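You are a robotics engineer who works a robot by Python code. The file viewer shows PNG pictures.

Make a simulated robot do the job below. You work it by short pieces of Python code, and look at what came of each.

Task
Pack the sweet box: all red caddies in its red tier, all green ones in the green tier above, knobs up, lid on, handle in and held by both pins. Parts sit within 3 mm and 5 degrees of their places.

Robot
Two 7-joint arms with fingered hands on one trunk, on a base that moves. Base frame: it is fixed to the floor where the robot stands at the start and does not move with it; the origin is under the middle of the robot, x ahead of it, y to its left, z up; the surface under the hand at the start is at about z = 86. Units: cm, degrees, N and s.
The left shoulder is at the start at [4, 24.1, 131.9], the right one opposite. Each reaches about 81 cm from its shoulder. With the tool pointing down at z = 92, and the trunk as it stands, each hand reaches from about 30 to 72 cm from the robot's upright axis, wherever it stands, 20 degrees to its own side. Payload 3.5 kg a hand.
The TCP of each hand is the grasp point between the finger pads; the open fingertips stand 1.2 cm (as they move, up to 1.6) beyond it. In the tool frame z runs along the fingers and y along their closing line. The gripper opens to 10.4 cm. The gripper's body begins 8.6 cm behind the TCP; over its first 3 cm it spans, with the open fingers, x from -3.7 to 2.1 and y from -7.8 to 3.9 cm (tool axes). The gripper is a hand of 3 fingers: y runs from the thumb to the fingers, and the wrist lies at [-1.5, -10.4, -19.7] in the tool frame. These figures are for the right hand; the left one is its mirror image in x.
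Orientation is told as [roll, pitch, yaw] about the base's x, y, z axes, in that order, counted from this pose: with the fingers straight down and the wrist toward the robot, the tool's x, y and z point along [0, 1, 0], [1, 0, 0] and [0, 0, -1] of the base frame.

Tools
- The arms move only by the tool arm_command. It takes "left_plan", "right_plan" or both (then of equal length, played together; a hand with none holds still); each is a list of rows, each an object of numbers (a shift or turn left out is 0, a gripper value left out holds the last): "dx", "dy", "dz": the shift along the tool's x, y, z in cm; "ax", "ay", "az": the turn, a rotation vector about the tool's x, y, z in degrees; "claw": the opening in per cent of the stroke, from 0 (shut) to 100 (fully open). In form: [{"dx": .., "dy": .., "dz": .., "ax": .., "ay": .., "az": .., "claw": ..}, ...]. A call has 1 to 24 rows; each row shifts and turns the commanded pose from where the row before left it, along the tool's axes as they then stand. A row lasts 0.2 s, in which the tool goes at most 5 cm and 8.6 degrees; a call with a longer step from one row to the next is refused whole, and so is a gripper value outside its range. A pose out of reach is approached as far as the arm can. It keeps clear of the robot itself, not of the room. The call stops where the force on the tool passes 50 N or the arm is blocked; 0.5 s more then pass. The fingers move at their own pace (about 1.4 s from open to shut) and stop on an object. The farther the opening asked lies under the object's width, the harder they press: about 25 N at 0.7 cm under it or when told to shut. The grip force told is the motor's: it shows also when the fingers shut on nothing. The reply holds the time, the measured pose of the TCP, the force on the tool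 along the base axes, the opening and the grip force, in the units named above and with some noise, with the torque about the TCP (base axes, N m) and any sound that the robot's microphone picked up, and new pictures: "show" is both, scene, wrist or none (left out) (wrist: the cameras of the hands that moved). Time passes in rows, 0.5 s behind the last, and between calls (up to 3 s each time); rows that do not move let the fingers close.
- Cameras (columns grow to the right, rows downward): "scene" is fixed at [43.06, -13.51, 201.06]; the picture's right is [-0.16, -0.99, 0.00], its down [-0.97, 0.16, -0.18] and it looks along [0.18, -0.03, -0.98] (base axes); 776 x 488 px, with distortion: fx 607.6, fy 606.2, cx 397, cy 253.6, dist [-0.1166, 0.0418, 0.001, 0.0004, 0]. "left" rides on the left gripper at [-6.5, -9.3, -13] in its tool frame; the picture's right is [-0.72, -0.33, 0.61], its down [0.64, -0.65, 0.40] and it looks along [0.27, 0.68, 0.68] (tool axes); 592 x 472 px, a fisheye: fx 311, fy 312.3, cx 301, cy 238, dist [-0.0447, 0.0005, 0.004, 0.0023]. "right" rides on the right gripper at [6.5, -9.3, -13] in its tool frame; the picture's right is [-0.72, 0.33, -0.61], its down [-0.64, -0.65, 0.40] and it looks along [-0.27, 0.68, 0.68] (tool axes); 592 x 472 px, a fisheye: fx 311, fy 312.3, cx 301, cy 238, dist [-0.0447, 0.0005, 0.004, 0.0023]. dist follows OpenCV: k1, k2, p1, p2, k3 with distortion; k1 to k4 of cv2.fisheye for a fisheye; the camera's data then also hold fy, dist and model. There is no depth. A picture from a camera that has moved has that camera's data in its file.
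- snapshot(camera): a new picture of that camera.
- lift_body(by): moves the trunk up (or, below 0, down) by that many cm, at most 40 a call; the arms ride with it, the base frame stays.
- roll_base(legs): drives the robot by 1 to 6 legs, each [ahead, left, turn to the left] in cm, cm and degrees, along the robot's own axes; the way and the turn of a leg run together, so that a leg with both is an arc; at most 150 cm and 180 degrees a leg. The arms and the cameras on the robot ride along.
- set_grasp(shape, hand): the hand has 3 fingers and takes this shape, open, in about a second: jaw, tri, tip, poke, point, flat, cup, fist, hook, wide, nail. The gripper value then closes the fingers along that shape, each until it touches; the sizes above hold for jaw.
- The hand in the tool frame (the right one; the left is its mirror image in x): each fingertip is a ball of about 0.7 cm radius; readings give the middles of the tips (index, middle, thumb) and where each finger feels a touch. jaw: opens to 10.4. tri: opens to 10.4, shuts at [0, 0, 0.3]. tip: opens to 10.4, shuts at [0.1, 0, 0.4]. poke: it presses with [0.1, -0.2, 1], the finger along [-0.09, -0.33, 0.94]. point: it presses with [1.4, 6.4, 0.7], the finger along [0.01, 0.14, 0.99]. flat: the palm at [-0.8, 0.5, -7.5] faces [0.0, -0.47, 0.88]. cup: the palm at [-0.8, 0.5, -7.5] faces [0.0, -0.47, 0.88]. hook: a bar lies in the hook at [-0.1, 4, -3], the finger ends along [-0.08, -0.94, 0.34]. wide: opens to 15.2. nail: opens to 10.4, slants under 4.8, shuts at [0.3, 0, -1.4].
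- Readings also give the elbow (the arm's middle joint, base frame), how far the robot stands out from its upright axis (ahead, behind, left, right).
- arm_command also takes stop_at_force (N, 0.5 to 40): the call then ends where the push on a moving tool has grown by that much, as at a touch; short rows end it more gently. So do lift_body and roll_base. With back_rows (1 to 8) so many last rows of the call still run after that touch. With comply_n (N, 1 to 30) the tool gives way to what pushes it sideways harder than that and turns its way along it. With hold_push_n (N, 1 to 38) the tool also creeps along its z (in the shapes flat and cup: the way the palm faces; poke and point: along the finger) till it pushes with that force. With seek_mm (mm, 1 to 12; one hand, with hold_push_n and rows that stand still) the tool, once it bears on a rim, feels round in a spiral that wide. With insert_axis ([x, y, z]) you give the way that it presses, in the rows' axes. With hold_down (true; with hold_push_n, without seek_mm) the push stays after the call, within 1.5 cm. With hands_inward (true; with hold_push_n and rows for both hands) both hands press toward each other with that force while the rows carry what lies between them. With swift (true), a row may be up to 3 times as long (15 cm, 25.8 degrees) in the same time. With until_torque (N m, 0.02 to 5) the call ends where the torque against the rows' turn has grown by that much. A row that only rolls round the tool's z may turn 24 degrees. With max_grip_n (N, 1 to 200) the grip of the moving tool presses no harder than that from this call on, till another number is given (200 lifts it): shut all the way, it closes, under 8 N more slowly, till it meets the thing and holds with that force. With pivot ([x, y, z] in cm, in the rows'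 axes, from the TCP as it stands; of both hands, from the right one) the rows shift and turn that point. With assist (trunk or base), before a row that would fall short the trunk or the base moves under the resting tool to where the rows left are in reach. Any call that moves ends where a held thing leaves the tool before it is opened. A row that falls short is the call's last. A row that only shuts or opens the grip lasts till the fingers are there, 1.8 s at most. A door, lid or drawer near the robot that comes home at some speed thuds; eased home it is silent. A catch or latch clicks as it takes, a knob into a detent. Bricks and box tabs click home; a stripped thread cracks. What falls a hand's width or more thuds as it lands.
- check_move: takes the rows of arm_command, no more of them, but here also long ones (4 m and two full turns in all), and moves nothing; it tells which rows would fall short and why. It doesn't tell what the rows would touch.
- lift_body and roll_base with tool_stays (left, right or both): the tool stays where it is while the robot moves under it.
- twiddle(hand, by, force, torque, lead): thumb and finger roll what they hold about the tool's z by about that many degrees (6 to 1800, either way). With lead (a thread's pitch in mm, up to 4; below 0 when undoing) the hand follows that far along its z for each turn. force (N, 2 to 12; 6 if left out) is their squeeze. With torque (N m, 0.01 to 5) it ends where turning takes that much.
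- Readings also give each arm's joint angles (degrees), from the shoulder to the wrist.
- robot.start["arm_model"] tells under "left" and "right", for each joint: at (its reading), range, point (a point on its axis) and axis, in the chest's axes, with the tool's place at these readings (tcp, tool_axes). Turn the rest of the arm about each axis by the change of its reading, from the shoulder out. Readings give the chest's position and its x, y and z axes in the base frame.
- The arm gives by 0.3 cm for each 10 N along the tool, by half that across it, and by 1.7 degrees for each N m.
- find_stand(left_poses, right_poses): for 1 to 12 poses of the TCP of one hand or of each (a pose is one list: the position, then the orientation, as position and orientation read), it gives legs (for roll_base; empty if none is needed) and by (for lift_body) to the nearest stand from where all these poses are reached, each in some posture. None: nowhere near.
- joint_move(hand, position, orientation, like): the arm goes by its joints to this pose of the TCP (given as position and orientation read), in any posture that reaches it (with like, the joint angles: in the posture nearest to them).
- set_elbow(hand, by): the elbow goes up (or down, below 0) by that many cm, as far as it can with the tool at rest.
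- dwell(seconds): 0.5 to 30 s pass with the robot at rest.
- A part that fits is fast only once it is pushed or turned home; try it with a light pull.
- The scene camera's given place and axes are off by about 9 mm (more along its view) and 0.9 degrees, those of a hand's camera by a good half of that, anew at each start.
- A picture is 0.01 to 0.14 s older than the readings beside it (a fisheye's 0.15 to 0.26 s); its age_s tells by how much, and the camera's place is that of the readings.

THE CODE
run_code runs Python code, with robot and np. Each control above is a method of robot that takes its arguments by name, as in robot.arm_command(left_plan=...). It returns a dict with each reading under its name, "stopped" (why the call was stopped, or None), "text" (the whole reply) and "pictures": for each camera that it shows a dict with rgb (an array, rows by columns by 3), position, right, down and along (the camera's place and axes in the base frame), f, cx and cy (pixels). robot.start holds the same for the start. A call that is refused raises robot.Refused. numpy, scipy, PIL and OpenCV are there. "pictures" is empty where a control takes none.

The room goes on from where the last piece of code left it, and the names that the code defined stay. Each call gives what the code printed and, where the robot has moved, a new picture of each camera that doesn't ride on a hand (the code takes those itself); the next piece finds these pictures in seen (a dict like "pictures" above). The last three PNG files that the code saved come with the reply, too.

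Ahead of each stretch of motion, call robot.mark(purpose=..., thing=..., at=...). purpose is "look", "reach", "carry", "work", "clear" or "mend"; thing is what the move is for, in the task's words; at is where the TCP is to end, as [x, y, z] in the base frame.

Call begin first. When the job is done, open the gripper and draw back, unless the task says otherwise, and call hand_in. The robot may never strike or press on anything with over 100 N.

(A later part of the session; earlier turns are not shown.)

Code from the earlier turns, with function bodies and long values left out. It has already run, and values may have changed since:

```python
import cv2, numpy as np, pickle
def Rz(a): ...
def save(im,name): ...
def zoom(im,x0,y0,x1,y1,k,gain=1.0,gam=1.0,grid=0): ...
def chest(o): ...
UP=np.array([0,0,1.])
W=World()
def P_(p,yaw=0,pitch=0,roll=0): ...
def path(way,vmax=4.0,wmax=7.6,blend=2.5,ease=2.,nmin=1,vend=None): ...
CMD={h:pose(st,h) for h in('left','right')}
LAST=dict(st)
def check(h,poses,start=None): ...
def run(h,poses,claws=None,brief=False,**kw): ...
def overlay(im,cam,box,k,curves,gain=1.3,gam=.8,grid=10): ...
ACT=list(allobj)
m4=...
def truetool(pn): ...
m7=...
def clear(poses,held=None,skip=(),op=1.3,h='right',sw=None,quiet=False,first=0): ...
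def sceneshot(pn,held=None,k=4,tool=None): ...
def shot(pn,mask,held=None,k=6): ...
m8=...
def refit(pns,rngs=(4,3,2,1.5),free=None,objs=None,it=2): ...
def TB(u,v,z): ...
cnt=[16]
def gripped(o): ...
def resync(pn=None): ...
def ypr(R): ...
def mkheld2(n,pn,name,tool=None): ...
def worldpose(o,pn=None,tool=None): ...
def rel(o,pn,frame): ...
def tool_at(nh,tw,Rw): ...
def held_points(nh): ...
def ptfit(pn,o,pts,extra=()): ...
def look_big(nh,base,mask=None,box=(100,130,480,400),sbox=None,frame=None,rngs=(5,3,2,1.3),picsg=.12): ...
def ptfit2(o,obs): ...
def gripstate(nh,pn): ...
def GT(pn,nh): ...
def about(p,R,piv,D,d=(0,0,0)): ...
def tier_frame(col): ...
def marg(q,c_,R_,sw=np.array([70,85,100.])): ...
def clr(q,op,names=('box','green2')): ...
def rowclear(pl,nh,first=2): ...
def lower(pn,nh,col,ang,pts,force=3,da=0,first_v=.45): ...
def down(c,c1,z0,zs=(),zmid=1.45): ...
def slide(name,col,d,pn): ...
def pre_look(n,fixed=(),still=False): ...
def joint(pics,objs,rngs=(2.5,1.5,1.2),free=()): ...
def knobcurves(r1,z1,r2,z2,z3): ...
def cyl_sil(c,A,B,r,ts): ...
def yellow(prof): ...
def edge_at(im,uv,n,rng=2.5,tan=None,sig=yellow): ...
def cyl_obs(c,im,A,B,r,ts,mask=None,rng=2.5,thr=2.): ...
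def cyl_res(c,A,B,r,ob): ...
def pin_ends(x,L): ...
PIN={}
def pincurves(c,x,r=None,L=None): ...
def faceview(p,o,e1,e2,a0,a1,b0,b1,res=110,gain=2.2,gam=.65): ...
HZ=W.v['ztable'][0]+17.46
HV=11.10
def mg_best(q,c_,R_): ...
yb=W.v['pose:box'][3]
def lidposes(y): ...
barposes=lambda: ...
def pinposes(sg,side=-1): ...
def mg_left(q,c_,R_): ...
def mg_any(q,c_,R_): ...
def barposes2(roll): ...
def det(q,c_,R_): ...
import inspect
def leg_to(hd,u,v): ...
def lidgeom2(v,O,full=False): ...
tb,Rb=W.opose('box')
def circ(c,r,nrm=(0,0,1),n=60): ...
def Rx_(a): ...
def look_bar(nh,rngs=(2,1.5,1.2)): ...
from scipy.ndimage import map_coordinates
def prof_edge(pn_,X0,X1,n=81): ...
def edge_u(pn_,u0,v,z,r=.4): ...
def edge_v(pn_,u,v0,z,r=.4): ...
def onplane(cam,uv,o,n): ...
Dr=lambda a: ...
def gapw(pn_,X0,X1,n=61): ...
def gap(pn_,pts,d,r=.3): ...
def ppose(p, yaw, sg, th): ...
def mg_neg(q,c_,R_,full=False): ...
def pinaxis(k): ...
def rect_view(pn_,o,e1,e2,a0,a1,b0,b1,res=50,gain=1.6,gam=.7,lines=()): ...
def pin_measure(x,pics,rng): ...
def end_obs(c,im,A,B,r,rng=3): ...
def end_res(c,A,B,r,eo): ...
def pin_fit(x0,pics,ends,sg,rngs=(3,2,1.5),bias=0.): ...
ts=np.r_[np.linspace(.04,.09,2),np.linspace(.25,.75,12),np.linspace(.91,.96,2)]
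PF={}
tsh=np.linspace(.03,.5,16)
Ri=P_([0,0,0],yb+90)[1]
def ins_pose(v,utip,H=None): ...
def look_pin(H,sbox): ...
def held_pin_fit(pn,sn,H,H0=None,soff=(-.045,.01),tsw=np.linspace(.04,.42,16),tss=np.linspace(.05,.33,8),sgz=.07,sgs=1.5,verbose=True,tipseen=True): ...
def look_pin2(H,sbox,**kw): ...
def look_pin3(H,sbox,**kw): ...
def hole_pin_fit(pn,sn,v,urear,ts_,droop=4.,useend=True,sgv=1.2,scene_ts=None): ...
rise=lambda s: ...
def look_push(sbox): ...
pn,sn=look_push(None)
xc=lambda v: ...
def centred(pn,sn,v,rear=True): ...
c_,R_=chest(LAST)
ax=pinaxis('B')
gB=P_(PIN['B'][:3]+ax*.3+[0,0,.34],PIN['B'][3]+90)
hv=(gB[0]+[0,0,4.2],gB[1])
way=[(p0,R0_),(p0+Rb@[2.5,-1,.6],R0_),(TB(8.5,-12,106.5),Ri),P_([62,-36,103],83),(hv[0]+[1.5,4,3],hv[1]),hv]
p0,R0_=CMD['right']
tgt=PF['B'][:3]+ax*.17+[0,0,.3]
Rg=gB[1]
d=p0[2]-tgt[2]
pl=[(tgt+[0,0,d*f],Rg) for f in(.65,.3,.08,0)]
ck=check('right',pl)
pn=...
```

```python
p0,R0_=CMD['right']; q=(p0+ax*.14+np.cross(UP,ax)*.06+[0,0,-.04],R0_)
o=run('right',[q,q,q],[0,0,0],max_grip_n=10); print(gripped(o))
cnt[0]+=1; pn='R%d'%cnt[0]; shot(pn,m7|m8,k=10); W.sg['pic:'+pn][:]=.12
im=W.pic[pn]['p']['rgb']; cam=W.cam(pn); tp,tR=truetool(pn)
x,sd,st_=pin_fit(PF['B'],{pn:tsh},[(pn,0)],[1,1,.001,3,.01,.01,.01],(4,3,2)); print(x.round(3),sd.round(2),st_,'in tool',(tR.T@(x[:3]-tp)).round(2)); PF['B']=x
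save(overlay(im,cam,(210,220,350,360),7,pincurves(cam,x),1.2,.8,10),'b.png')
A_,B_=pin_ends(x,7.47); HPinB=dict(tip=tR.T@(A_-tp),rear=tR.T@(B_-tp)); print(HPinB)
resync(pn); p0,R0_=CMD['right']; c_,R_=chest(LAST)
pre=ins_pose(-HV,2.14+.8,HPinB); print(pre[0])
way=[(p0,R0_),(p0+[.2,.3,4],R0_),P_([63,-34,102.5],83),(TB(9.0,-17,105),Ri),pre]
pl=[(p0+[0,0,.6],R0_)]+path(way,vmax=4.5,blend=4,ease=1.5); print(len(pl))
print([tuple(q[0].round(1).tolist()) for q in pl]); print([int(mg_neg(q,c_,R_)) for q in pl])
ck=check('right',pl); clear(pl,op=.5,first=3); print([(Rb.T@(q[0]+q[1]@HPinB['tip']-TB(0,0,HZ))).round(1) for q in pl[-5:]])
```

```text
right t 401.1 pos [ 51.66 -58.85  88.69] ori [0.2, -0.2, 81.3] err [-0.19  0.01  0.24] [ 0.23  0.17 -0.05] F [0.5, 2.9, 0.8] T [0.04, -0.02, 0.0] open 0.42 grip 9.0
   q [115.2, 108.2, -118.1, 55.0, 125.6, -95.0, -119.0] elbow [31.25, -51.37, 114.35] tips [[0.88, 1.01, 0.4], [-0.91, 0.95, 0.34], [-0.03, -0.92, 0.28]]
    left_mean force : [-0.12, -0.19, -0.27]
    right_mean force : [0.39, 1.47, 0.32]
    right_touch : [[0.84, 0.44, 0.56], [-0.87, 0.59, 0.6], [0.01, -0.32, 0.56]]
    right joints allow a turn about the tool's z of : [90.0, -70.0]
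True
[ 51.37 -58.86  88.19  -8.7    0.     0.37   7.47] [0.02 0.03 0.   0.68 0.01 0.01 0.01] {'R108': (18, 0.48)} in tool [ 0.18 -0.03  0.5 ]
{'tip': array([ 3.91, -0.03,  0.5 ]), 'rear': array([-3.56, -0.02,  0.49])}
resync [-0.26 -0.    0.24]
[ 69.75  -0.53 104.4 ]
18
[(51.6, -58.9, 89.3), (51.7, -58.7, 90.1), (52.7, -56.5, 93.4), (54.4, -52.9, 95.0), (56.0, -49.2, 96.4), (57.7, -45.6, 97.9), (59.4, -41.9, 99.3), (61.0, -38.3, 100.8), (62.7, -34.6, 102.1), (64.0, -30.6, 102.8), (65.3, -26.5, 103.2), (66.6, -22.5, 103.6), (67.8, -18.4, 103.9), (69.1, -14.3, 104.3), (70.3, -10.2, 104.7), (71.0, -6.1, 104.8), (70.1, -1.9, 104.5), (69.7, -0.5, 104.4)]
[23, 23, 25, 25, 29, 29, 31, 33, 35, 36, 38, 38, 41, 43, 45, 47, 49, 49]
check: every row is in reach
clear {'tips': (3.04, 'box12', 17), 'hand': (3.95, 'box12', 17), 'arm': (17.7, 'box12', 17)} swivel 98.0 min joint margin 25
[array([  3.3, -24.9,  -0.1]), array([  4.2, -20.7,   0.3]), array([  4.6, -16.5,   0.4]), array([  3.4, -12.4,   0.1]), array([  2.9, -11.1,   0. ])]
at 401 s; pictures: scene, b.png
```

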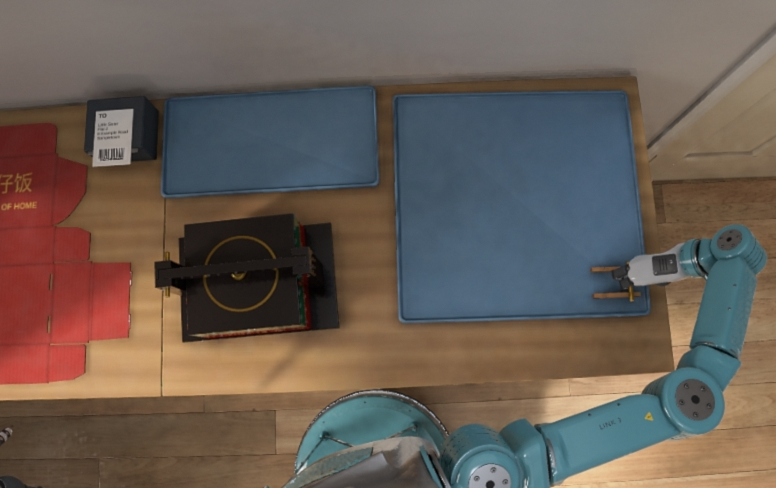

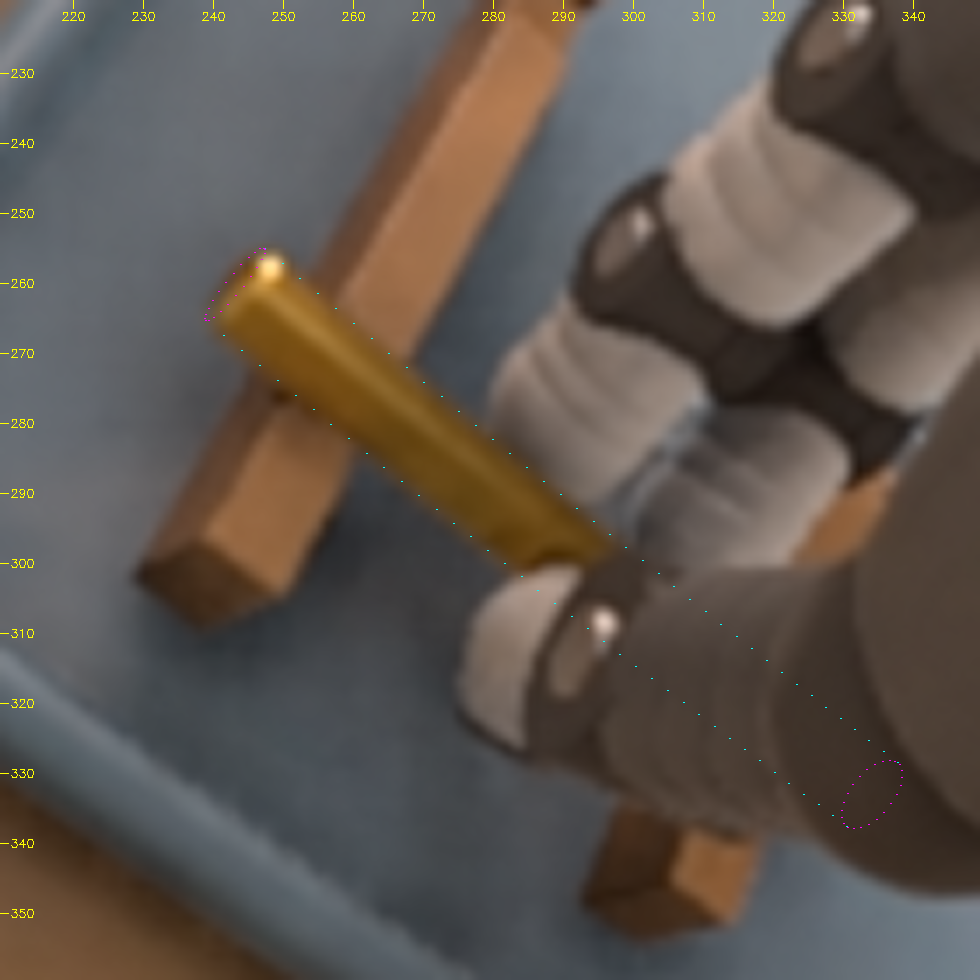

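```python
p0,R0_=CMD['right']; q=(p0+[0,0,-.24],R0_)
robot.mark(purpose='mend',thing='pin',at=[float(x) for x in q[0]])
o=run('right',[(p0,R0_),q,q,q,q,q],[11,11,11,0,0,0],max_grip_n=10); print(gripped(o))
cnt[0]+=1; pn='R%d'%cnt[0]; shot(pn,m7|m8,k=10); W.sg['pic:'+pn][:]=.12
im=W.pic[pn]['p']['rgb']; cam=W.cam(pn); tp,tR=truetool(pn)
x,sd,st_=pin_fit(PF['B'],{pn:tsh},[(pn,0)],[1,1,.001,3,.01,.01,.01],(4,3,2)); print(x.round(3),sd.round(2),st_,'in tool',(tR.T@(x[:3]-tp)).round(2)); PF['B']=x
save(overlay(im,cam,(210,220,350,360),7,pincurves(cam,x),1.2,.8,10),'b.png')
A_,B_=pin_ends(x,7.47); HPinB=dict(tip=tR.T@(A_-tp),rear=tR.T@(B_-tp)); print(HPinB)
```

```text
right t 403.3 pos [ 51.67 -58.79  88.47] ori [0.2, -0.2, 81.3] err [0.08 0.07 0.02] [-0.01  0.06  0.03] F [-0.5, 3.8, -0.4] T [0.01, -0.01, -0.02] open 0.16 grip 10.2
   q [115.5, 107.9, -119.0, 54.6, 126.0, -94.7, -119.4] elbow [30.95, -51.41, 114.69] tips [[0.86, 0.87, 0.53], [-0.83, 0.94, 0.41], [0.0, -0.91, 0.36]]
    left_mean force : [-0.21, 0.29, -0.11]
    right_mean force : [-0.22, 1.63, 0.59]
    right_touch : [[0.87, 0.39, 0.51], [-0.9, 0.41, 0.43], [-0.05, -0.35, 0.32]]
    right joints allow a turn about the tool's z of : [90.0, -70.0]
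True
[ 51.45 -58.79  88.19  -8.81   0.     0.38   7.47] [0.02 0.03 0.   0.72 0.01 0.01 0.01] {'R109': (17, 0.2)} in tool [0.2  0.03 0.31]
{'tip': array([3.94, 0.03, 0.31]), 'rear': array([-3.53,  0.03,  0.3 ])}
at 403 s; pictures: scene, b.png
```

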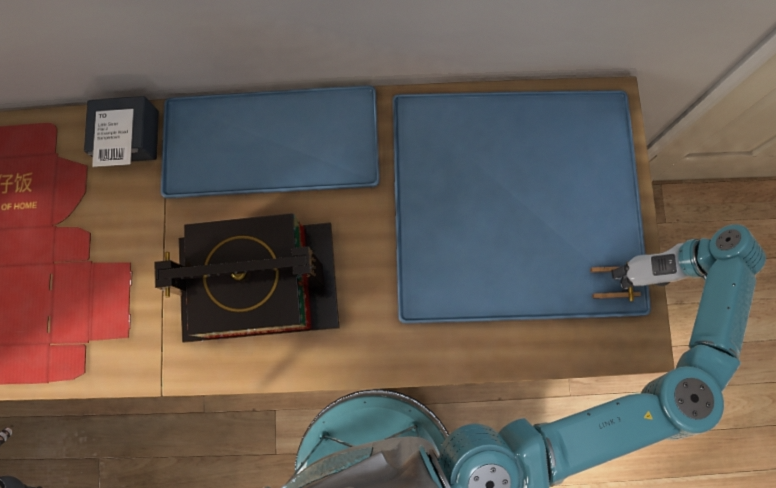

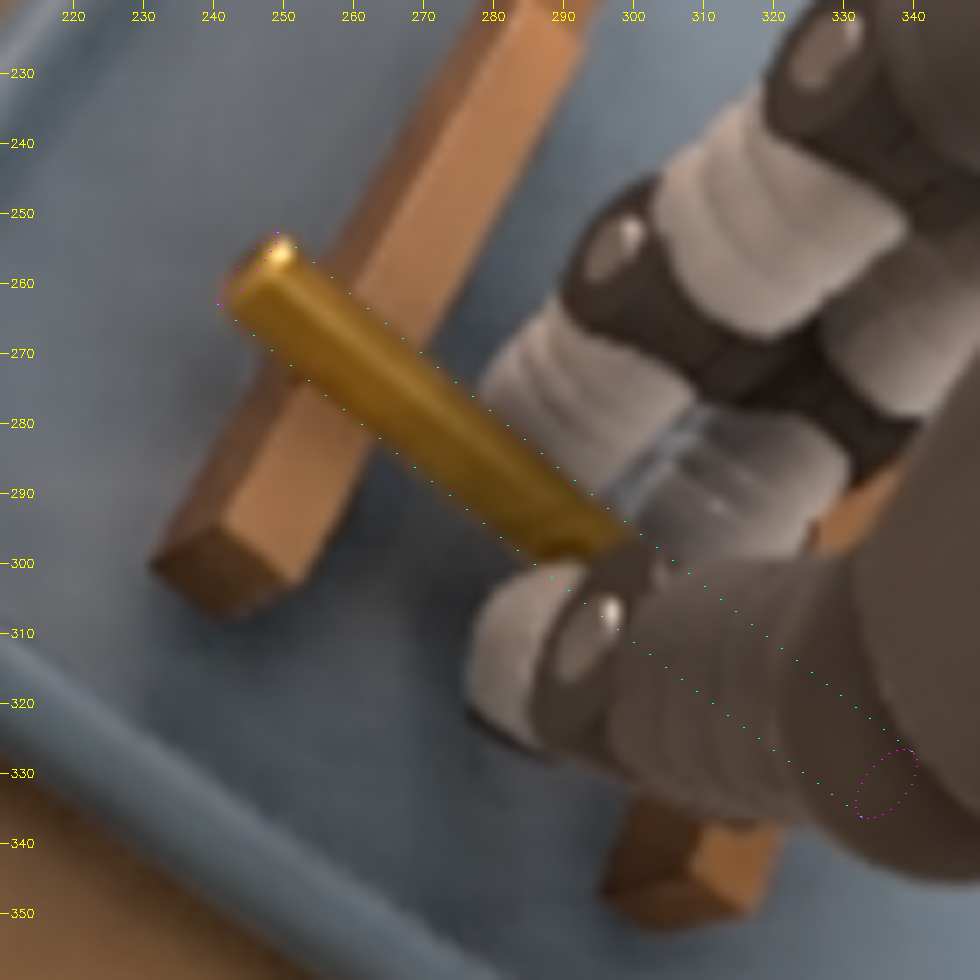

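```python
HPinB=dict(tip=np.array([3.86,.05,.39]),rear=np.array([-3.61,.05,.39]))
p0,R0_=CMD['right']
pre=ins_pose(-HV,2.14+.8,HPinB); print(pre[0])
way=[(p0,R0_),(p0+[.2,.3,4],R0_),P_([63,-34,102.5],83),(TB(9.0,-17,105),Ri),pre]
pl=[(p0+[0,0,.6],R0_)]+path(way,vmax=4.5,blend=4,ease=1.5); print(len(pl))
ck=check('right',pl)
if 'every row' in ck['text']:
    robot.mark(purpose='carry',thing='pin',at=[float(x) for x in ins_pose(-HV,0,HPinB)[0]])
    o=run('right',pl+[pl[-1]]*3)
    pn,sn,x=look_pin(HPinB,(265,195,345,285))
```

```text
[ 69.69  -0.61 104.29]
18
check: every row is in reach
right t 407.6 pos [ 69.84  -0.5  103.97] ori [0.2, 0.1, 85.5] err [ 0.15  0.11 -0.32] [-0.08  0.21 -0.1 ] F [0.8, -0.1, -1.4] T [0.0, -0.01, 0.01] open 0.11 grip 9.6
   q [112.4, 47.2, -99.6, 93.9, 115.7, -56.6, -27.4] elbow [55.65, -34.53, 123.03] tips [[0.87, 0.72, 0.51], [-0.78, 0.86, 0.46], [-0.14, -0.96, 0.31]]
    left_mean force : [-0.12, -0.11, -0.09]
    right_mean force : [0.28, 0.29, -0.27]
    right_touch : [[0.91, 0.34, 0.55], [-0.97, 0.42, 0.24], [-0.02, -0.42, 0.3]]
    right joints allow a turn about the tool's z of : [210.0, -90.0]
pic:R110 [ 0.1  -0.02  0.04 -0.05 -0.02 -0.04] +- [0.02 0.02 0.02 0.04 0.04 0.04]
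predicted tip [  3.13 -10.9   -0.23] tool [  6.99 -10.96   0.15]
at 408 s; pictures: scene, a.png, b.png, c.png
```

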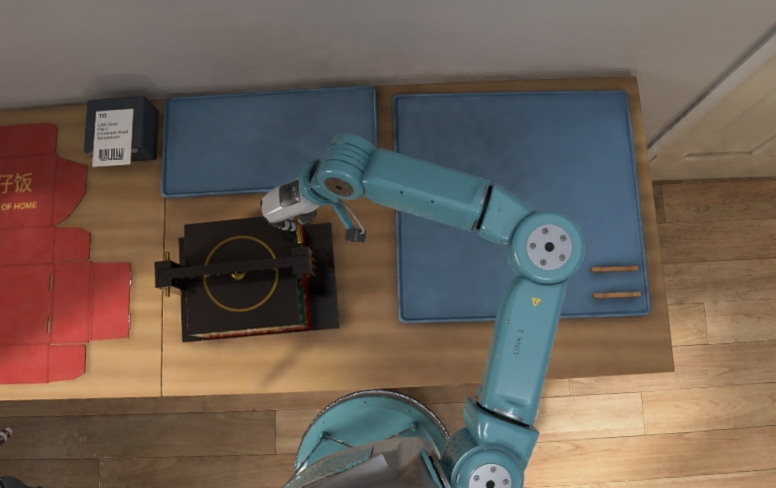

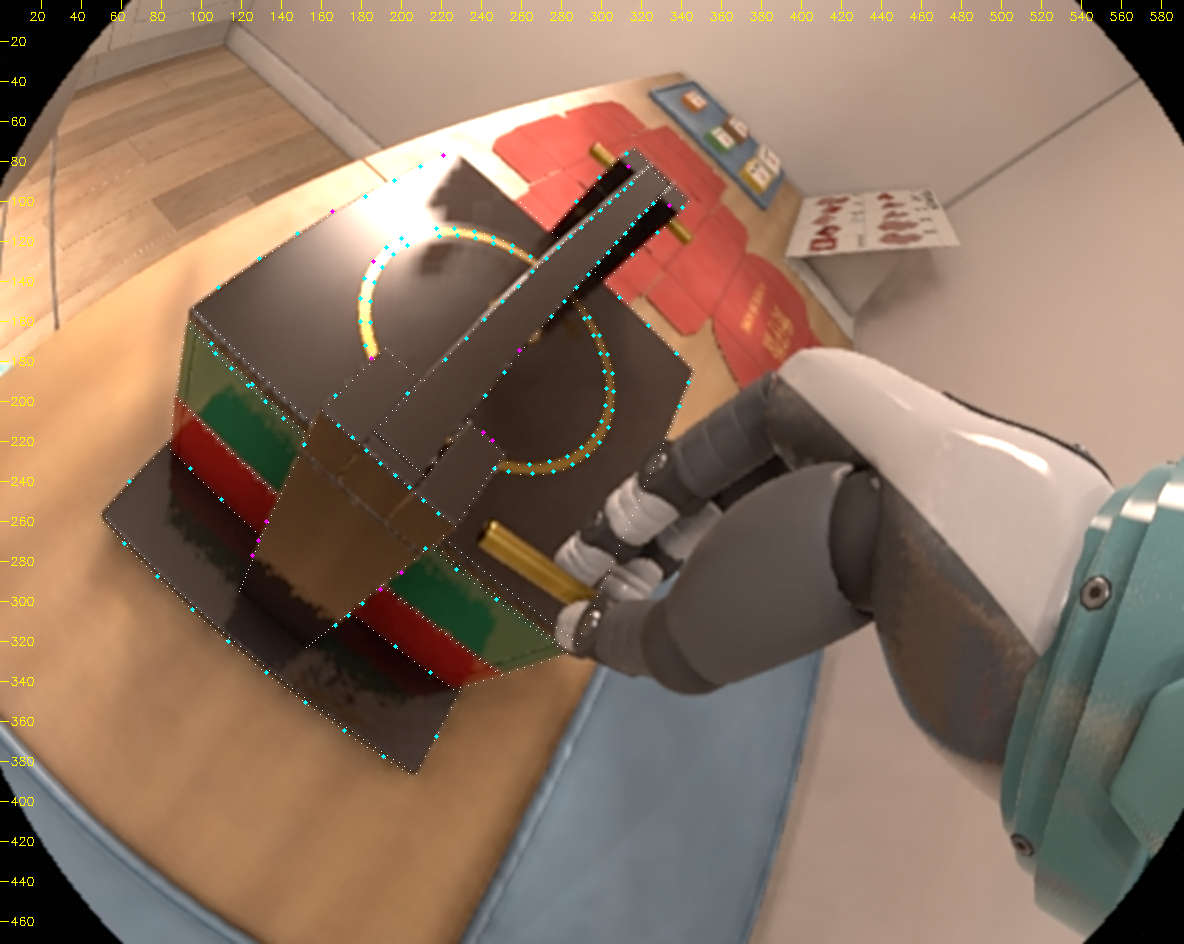

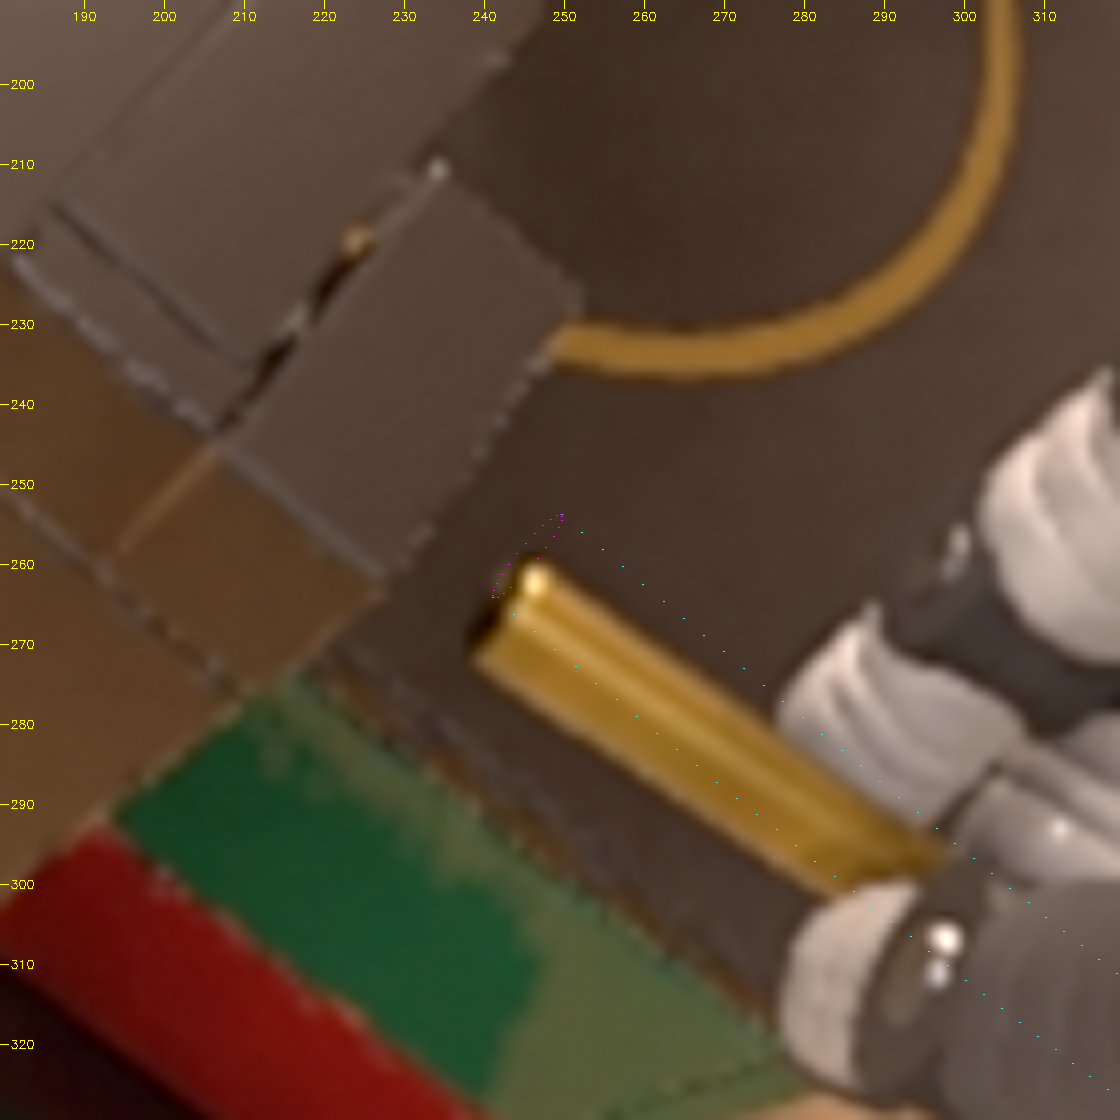

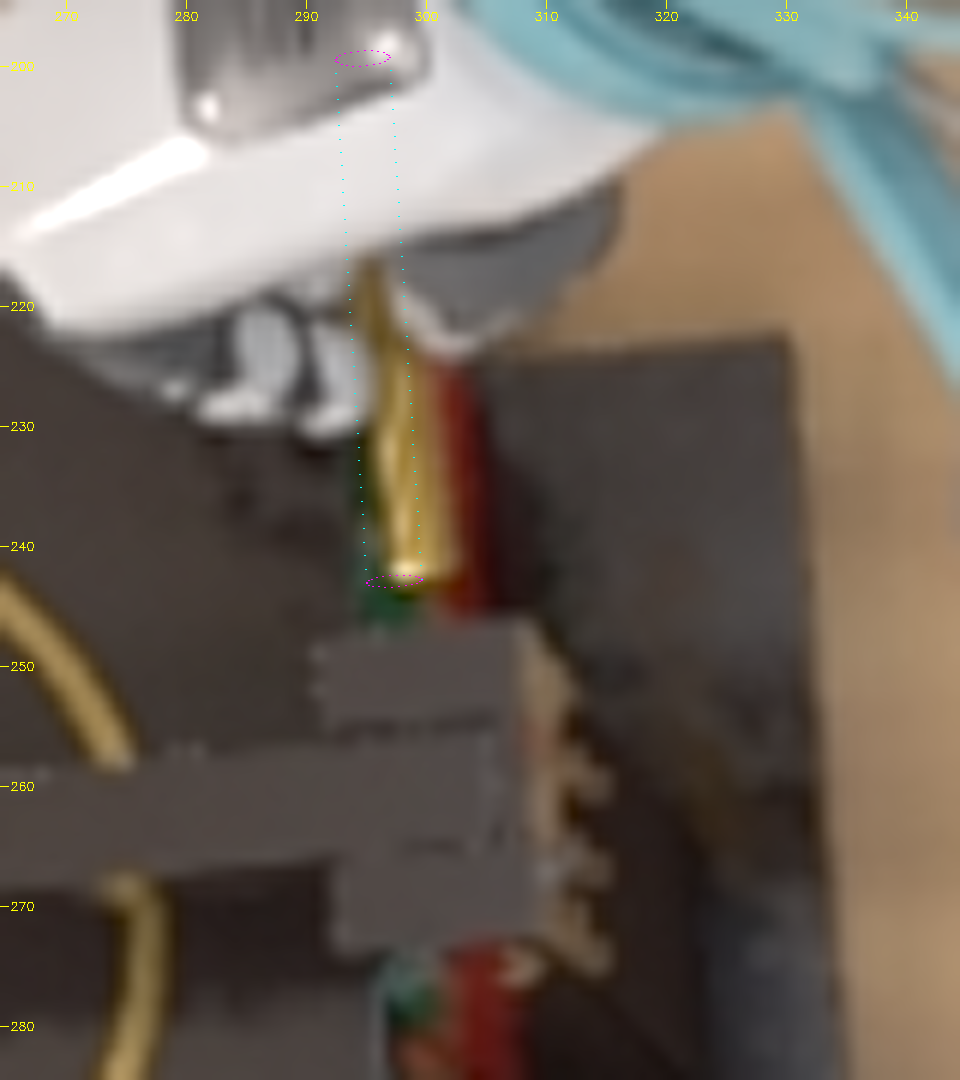

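```python
Hi=dict(tip=np.array([3.85,-.36,.45]),rear=np.array([-3.6,.3,.39]))
kw=dict(soff=(-.06,-.027),sgs=4,tss=np.linspace(.04,.3,10))
HB,x=held_pin_fit(pn,sn,Hi,**kw); HB,x=held_pin_fit(pn,sn,HB,**kw); _=held_pin_fit(pn,sn,HB,**dict(kw,sgz=1))
save(overlay(W.pic[pn]['p']['rgb'],W.cam(pn),(200,200,310,310),10,pincurves(W.cam(pn),x),1.3,.7,10),'b.png')
save(overlay(W.pic[sn]['p']['rgb'],W.cam(sn),(283,210,318,255),22,pincurves(W.cam(sn),x),1.3,.7,5),'c.png')
save(W.draw(pn,(130,160,270,310),7,1.8,.7),'a.png')
```

```text
y [ 0.03  0.46 -3.08  1.86  3.79  0.38  0.46 -0.01  0.02] tip [  3.2  -11.12  -0.42] +- [0.03 0.07 0.11] dir deg (v,z) toward rear [2.83 1.72] n 32 14
y [ 0.05  0.49 -3.01  1.94  3.78  0.38  0.46 -0.01  0.01] tip [  3.21 -11.1   -0.45] +- [0.03 0.06 0.09] dir deg (v,z) toward rear [2.77 1.8 ] n 32 14
y [ 0.08  0.54 -3.48  1.06  3.78  0.38  0.46 -0.01  0.01] tip [  3.21 -11.1   -0.45] +- [0.03 0.06 0.09] dir deg (v,z) toward rear [3.23 0.92] n 32 14
at 408 s; pictures: b.png, c.png, a.png
```

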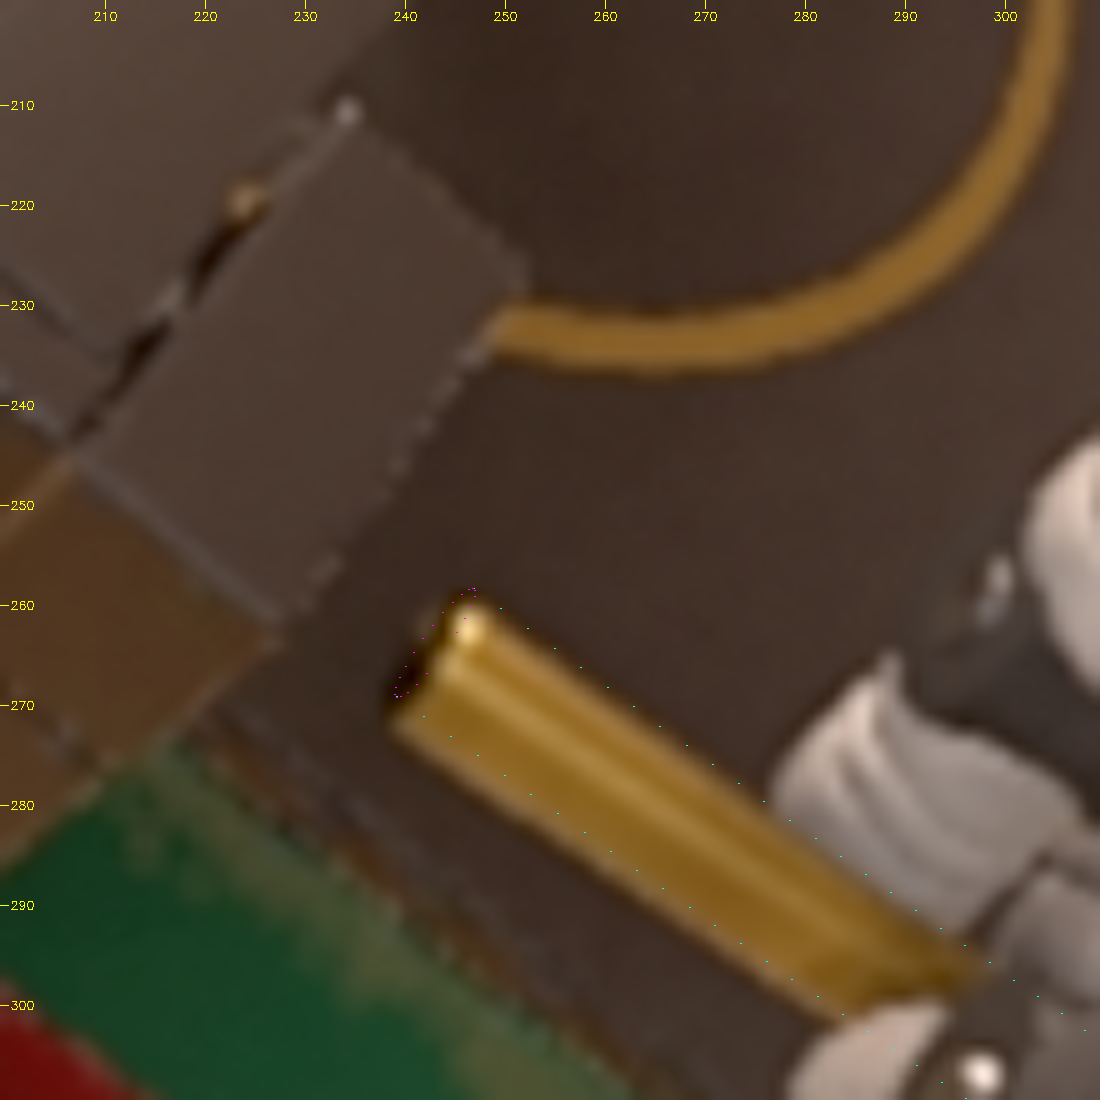

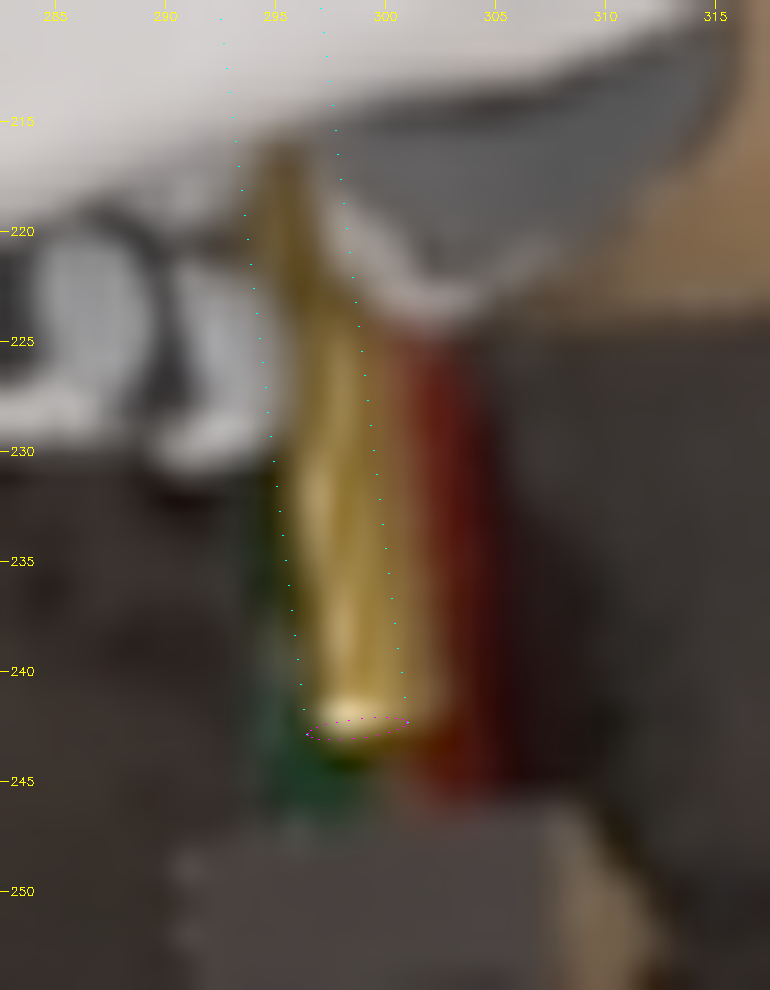

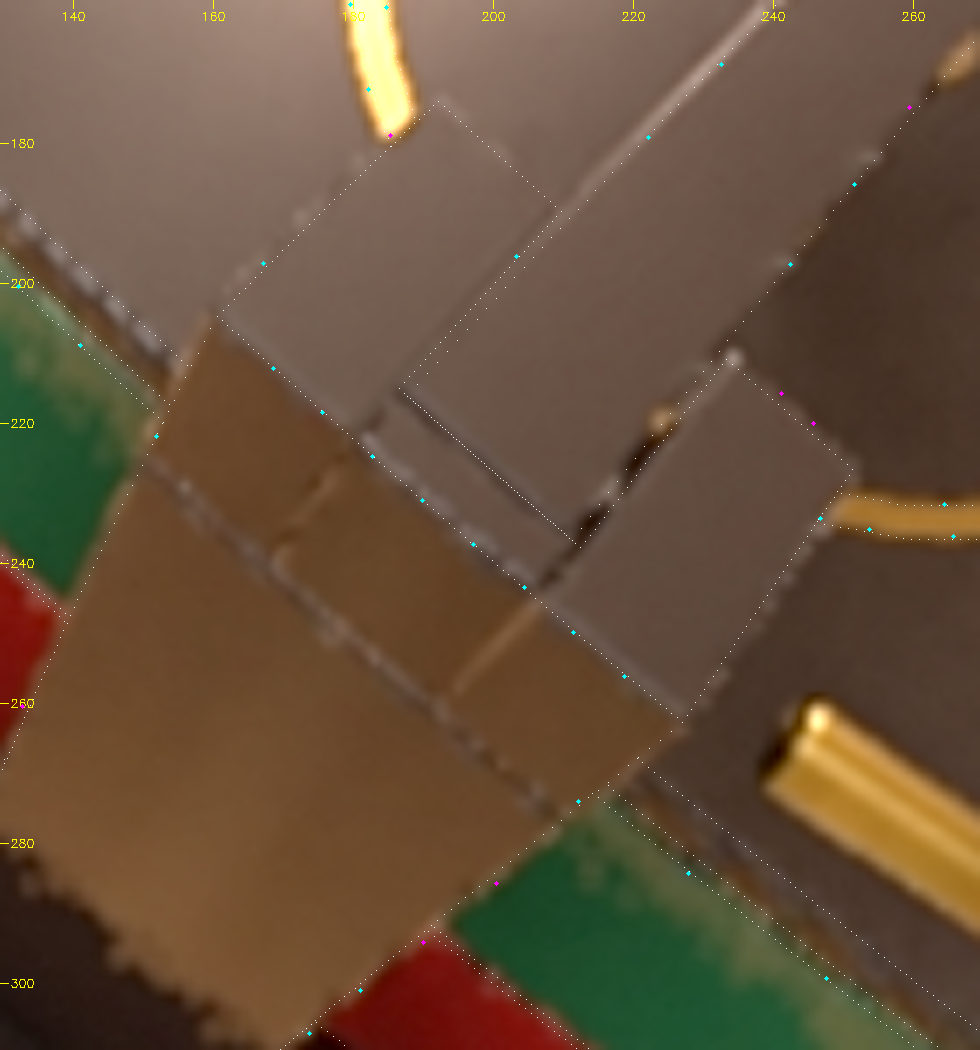

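```python
i1=W.pic[sn]['p']['rgb'].astype(float); i0=W.pic['S105']['p']['rgb'].astype(float)
a1=zoom(i1,285,215,312,252,18,1.3,.7,5); a0=zoom(i0,285,215,312,252,18,1.3,.7,5); ad=zoom(np.clip(np.abs(i1-i0)*2,0,255),285,215,312,252,18,1,1,5)
save(np.hstack([a1,a0,ad]),'c.png')
np.set_printoptions(linewidth=200)
for y_ in (232,236,239,240,243):
    print(y_,'G now',i1[y_,293:306,1].round().astype(int),'G before',i0[y_,293:306,1].round().astype(int))
iw=W.pic[pn]['p']['rgb'].astype(float); cw=W.cam(pn)
A,B=pin_ends(x,7.47)
for t_ in (.05,.15,.25,.33):
    S=cyl_sil(cw,A,B,.375,[t_]); u0,u1=cw.proj(S[0,0]),cw.proj(S[1,0]); s=np.linspace(-.4,1.4,19); uv=u0+(u1-u0)*s[:,None]
    print(t_,map_coordinates(iw[...,0],[uv[:,1],uv[:,0]],order=1).round().astype(int),u0.round(1),u1.round(1))
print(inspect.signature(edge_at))
```

```text
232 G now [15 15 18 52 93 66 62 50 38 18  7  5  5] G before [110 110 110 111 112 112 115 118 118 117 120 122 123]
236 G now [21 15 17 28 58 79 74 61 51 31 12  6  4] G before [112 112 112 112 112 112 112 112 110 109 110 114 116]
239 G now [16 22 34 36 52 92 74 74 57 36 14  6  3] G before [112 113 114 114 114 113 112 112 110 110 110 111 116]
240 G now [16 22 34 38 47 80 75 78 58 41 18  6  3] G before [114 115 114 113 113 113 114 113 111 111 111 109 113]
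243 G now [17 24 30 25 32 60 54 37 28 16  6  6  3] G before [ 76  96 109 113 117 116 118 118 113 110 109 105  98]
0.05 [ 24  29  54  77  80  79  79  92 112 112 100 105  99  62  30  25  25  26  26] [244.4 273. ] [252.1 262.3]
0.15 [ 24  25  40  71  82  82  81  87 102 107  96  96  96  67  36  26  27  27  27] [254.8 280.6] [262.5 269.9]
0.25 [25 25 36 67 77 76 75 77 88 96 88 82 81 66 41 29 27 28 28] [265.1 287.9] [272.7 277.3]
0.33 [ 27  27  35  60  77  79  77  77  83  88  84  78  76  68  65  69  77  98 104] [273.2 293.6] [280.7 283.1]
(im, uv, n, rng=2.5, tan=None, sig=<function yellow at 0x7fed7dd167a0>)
at 408 s; pictures: c.png
```

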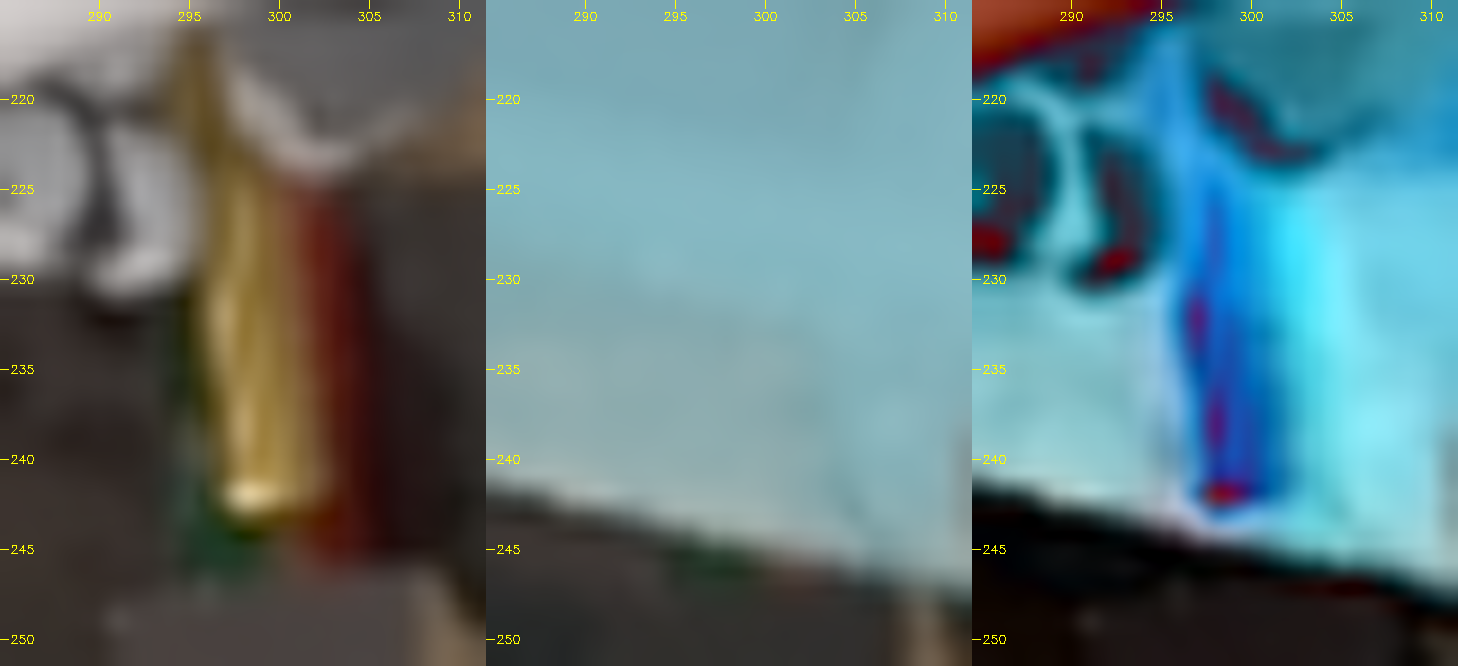

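```python
_ed=edge_at.__defaults__
def bright(p): return np.asarray(p)[...,1].astype(float)
edge_at.__defaults__=(_ed[0],_ed[1],bright)
def held_fit_b(pn,sn,H,**kw):
    return held_pin_fit(pn,sn,H,**kw)
kw=dict(soff=(-.06,-.027),sgs=4,tss=np.linspace(.05,.24,8),tsw=np.linspace(.04,.3,14))
Hi=dict(tip=np.array([3.8,-.33,.5]),rear=np.array([-3.6,.3,.39]))
HB,x=held_pin_fit(pn,sn,Hi,**kw); HB,x=held_pin_fit(pn,sn,HB,**kw); _=held_pin_fit(pn,sn,HB,**dict(kw,sgz=1))
save(overlay(W.pic[pn]['p']['rgb'],W.cam(pn),(220,240,310,310),12,pincurves(W.cam(pn),x),1.3,.7,10),'b.png')
save(overlay(W.pic[sn]['p']['rgb'],W.cam(sn),(283,210,318,255),22,pincurves(W.cam(sn),x),1.3,.7,5),'c.png')
```

```text
y [-0.04  0.43 -5.37  0.48  3.67  0.4   0.42 -0.   -0.01] tip [  3.32 -11.33  -0.3 ] +- [0.03 0.05 0.08] dir deg (v,z) toward rear [5.11 0.33] n 27 16
y [-0.05  0.42 -5.27  0.57  3.67  0.4   0.42 -0.   -0.  ] tip [  3.31 -11.33  -0.3 ] +- [0.03 0.05 0.07] dir deg (v,z) toward rear [5.01 0.42] n 27 16
y [-0.06  0.4  -5.01  1.06  3.67  0.4   0.42 -0.   -0.  ] tip [  3.31 -11.33  -0.3 ] +- [0.03 0.05 0.08] dir deg (v,z) toward rear [4.75 0.91] n 27 16
at 408 s; pictures: b.png, c.png
```

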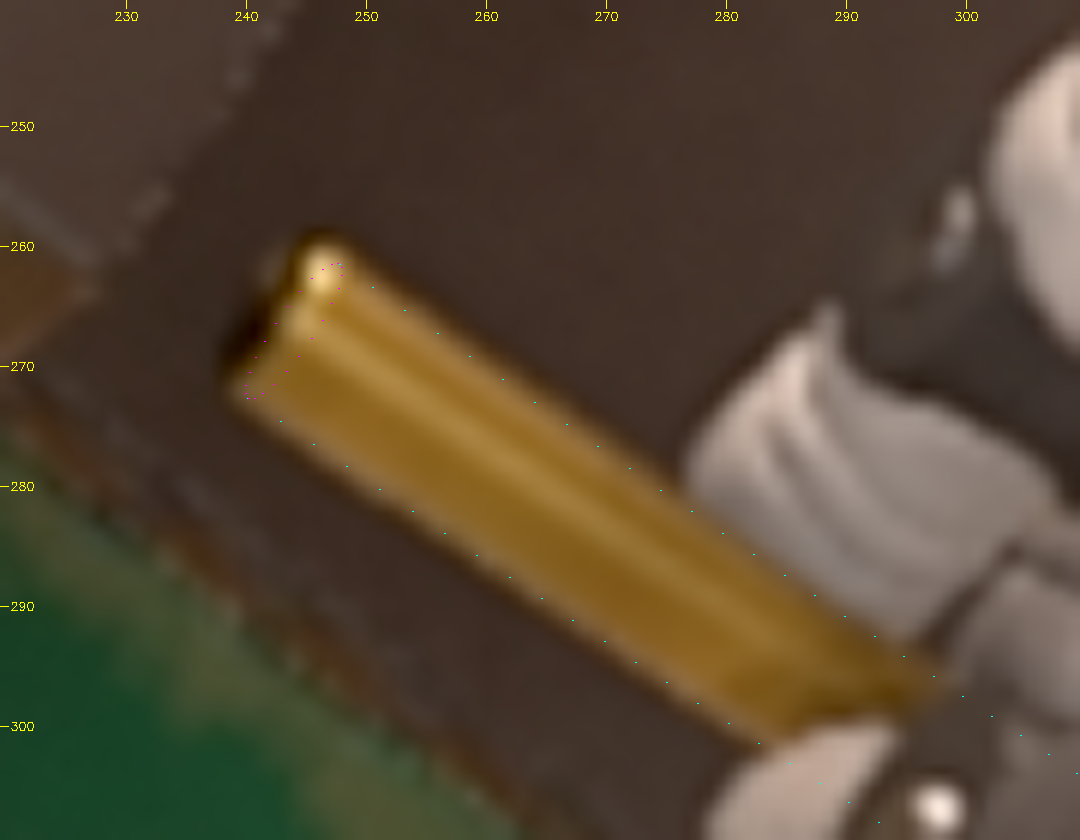

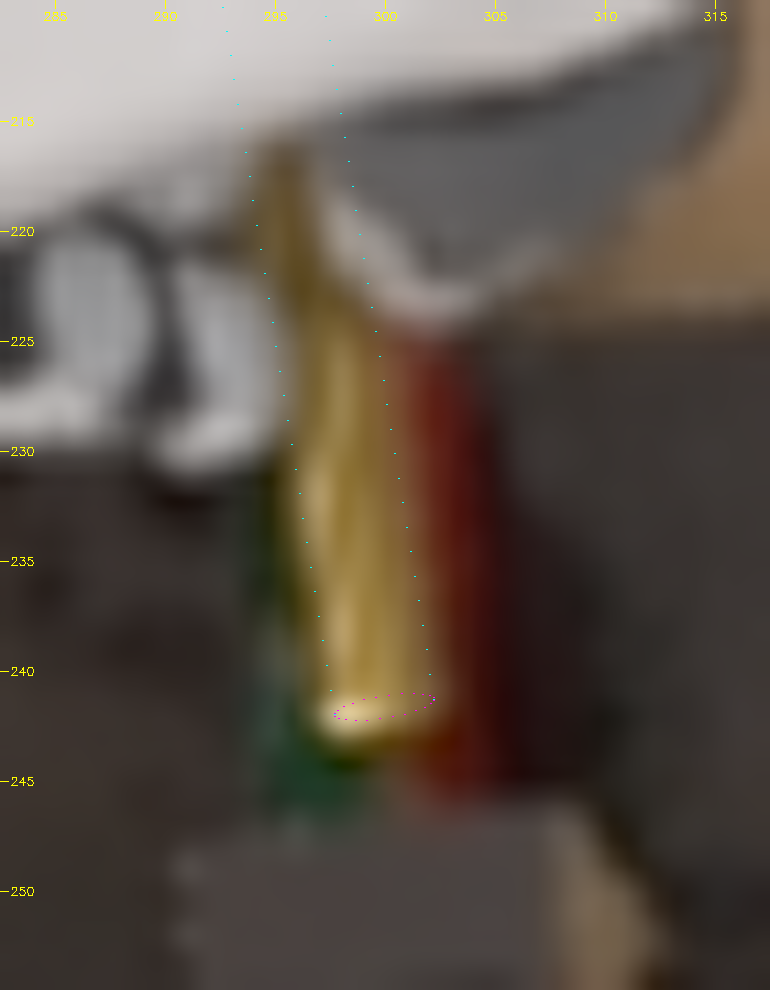

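```python
dd=(HB['tip']-HB['rear'])/7.47; HB=dict(tip=HB['tip']+dd*.15,rear=HB['rear']+dd*.15); print(HB)
p0,R0_=CMD['right']; piv=p0+R0_@HB['tip']
pl=[about(p0,R0_,piv,Rz(-5.0*f),Rb@(np.array([-.6,.29,.18])*[f*f,f,f])) for f in (.4,.8,1)]
o=run('right',pl+[pl[-1]]*3)
def look_pin4(H,sbox,**kw):
    cnt[0]+=1; pn='R%d'%cnt[0]; sn='S%d'%cnt[0]; shot(pn,m7|m8,k=10); W.sg['pic:'+pn][:]=.15
    refit([pn],(4,3,2,1.3),free=['pic:'+pn],objs=ACT)
    sceneshot(sn,k=12); W.pic[sn]['mask']=None; tp,tR=truetool(pn)
    print('tool seen',(Rb.T@(tp-TB(0,0,HZ))).round(2),'read',(Rb.T@(W.pic[pn]['tool'][0]-TB(0,0,HZ))).round(2),'tip by old hold',(Rb.T@(tp+tR@H['tip']-TB(0,0,HZ))).round(2))
    held_pin_fit(pn,None,H,**kw); H_,x=held_pin_fit(pn,sn,H,**kw)
    save(overlay(W.pic[pn]['p']['rgb'],W.cam(pn),(200,200,310,310),10,pincurves(W.cam(pn),x),1.3,.7,10),'b.png')
    save(overlay(W.pic[sn]['p']['rgb'],W.cam(sn),sbox,18,pincurves(W.cam(sn),x),1.3,.7,5),'c.png')
    return pn,sn,H_,x
pn,sn,HB2,x=look_pin4(HB,(283,215,318,265),**dict(kw,tipseen=False,tss=np.linspace(.07,.26,8),tsw=np.linspace(.06,.32,14)))
```

```text
{'tip': array([ 3.82, -0.4 ,  0.46]), 'rear': array([-3.62,  0.28,  0.39])}
right t 408.9 pos [ 69.35  -0.44 104.05] ori [0.3, 0.1, 80.6] err [ 0.24  0.17 -0.42] [-0.05  0.31  0.  ] F [0.0, -0.4, -0.4] T [0.0, 0.01, 0.01] open 0.11 grip 9.6
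   q [114.1, 48.6, -101.0, 98.1, 111.7, -54.2, -19.0] elbow [54.82, -35.09, 123.56] tips [[0.87, 0.72, 0.51], [-0.78, 0.86, 0.46], [-0.14, -0.96, 0.31]]
    left_mean force : [0.33, 0.51, -0.14]
    right_mean force : [0.09, 0.18, -0.43]
    right_touch : [[0.92, 0.3, 0.47], [-0.87, 0.37, 0.33], [-0.06, -0.42, 0.33]]
    right joints allow a turn about the tool's z of : [200.0, -130.0]
tool seen [  6.31 -11.04   0.23] read [  6.32 -11.11   0.19] tip by old hold [  2.47 -11.1   -0.22]
y [-0.04  0.42 -5.73 -0.04  3.82  0.4   0.42  0.    0.  ] tip [  2.47 -11.13  -0.18] +- [0.3  0.13 0.2 ] dir deg (v,z) toward rear [ 0.66 -0.17] n 27 0
y [-0.04  0.43 -2.92  4.06  3.82  0.41  0.33  0.    0.  ] tip [  2.48 -10.95  -0.46] +- [0.3  0.06 0.1 ] dir deg (v,z) toward rear [-2.11  3.92] n 27 16
at 409 s; pictures: scene, b.png, c.png
```

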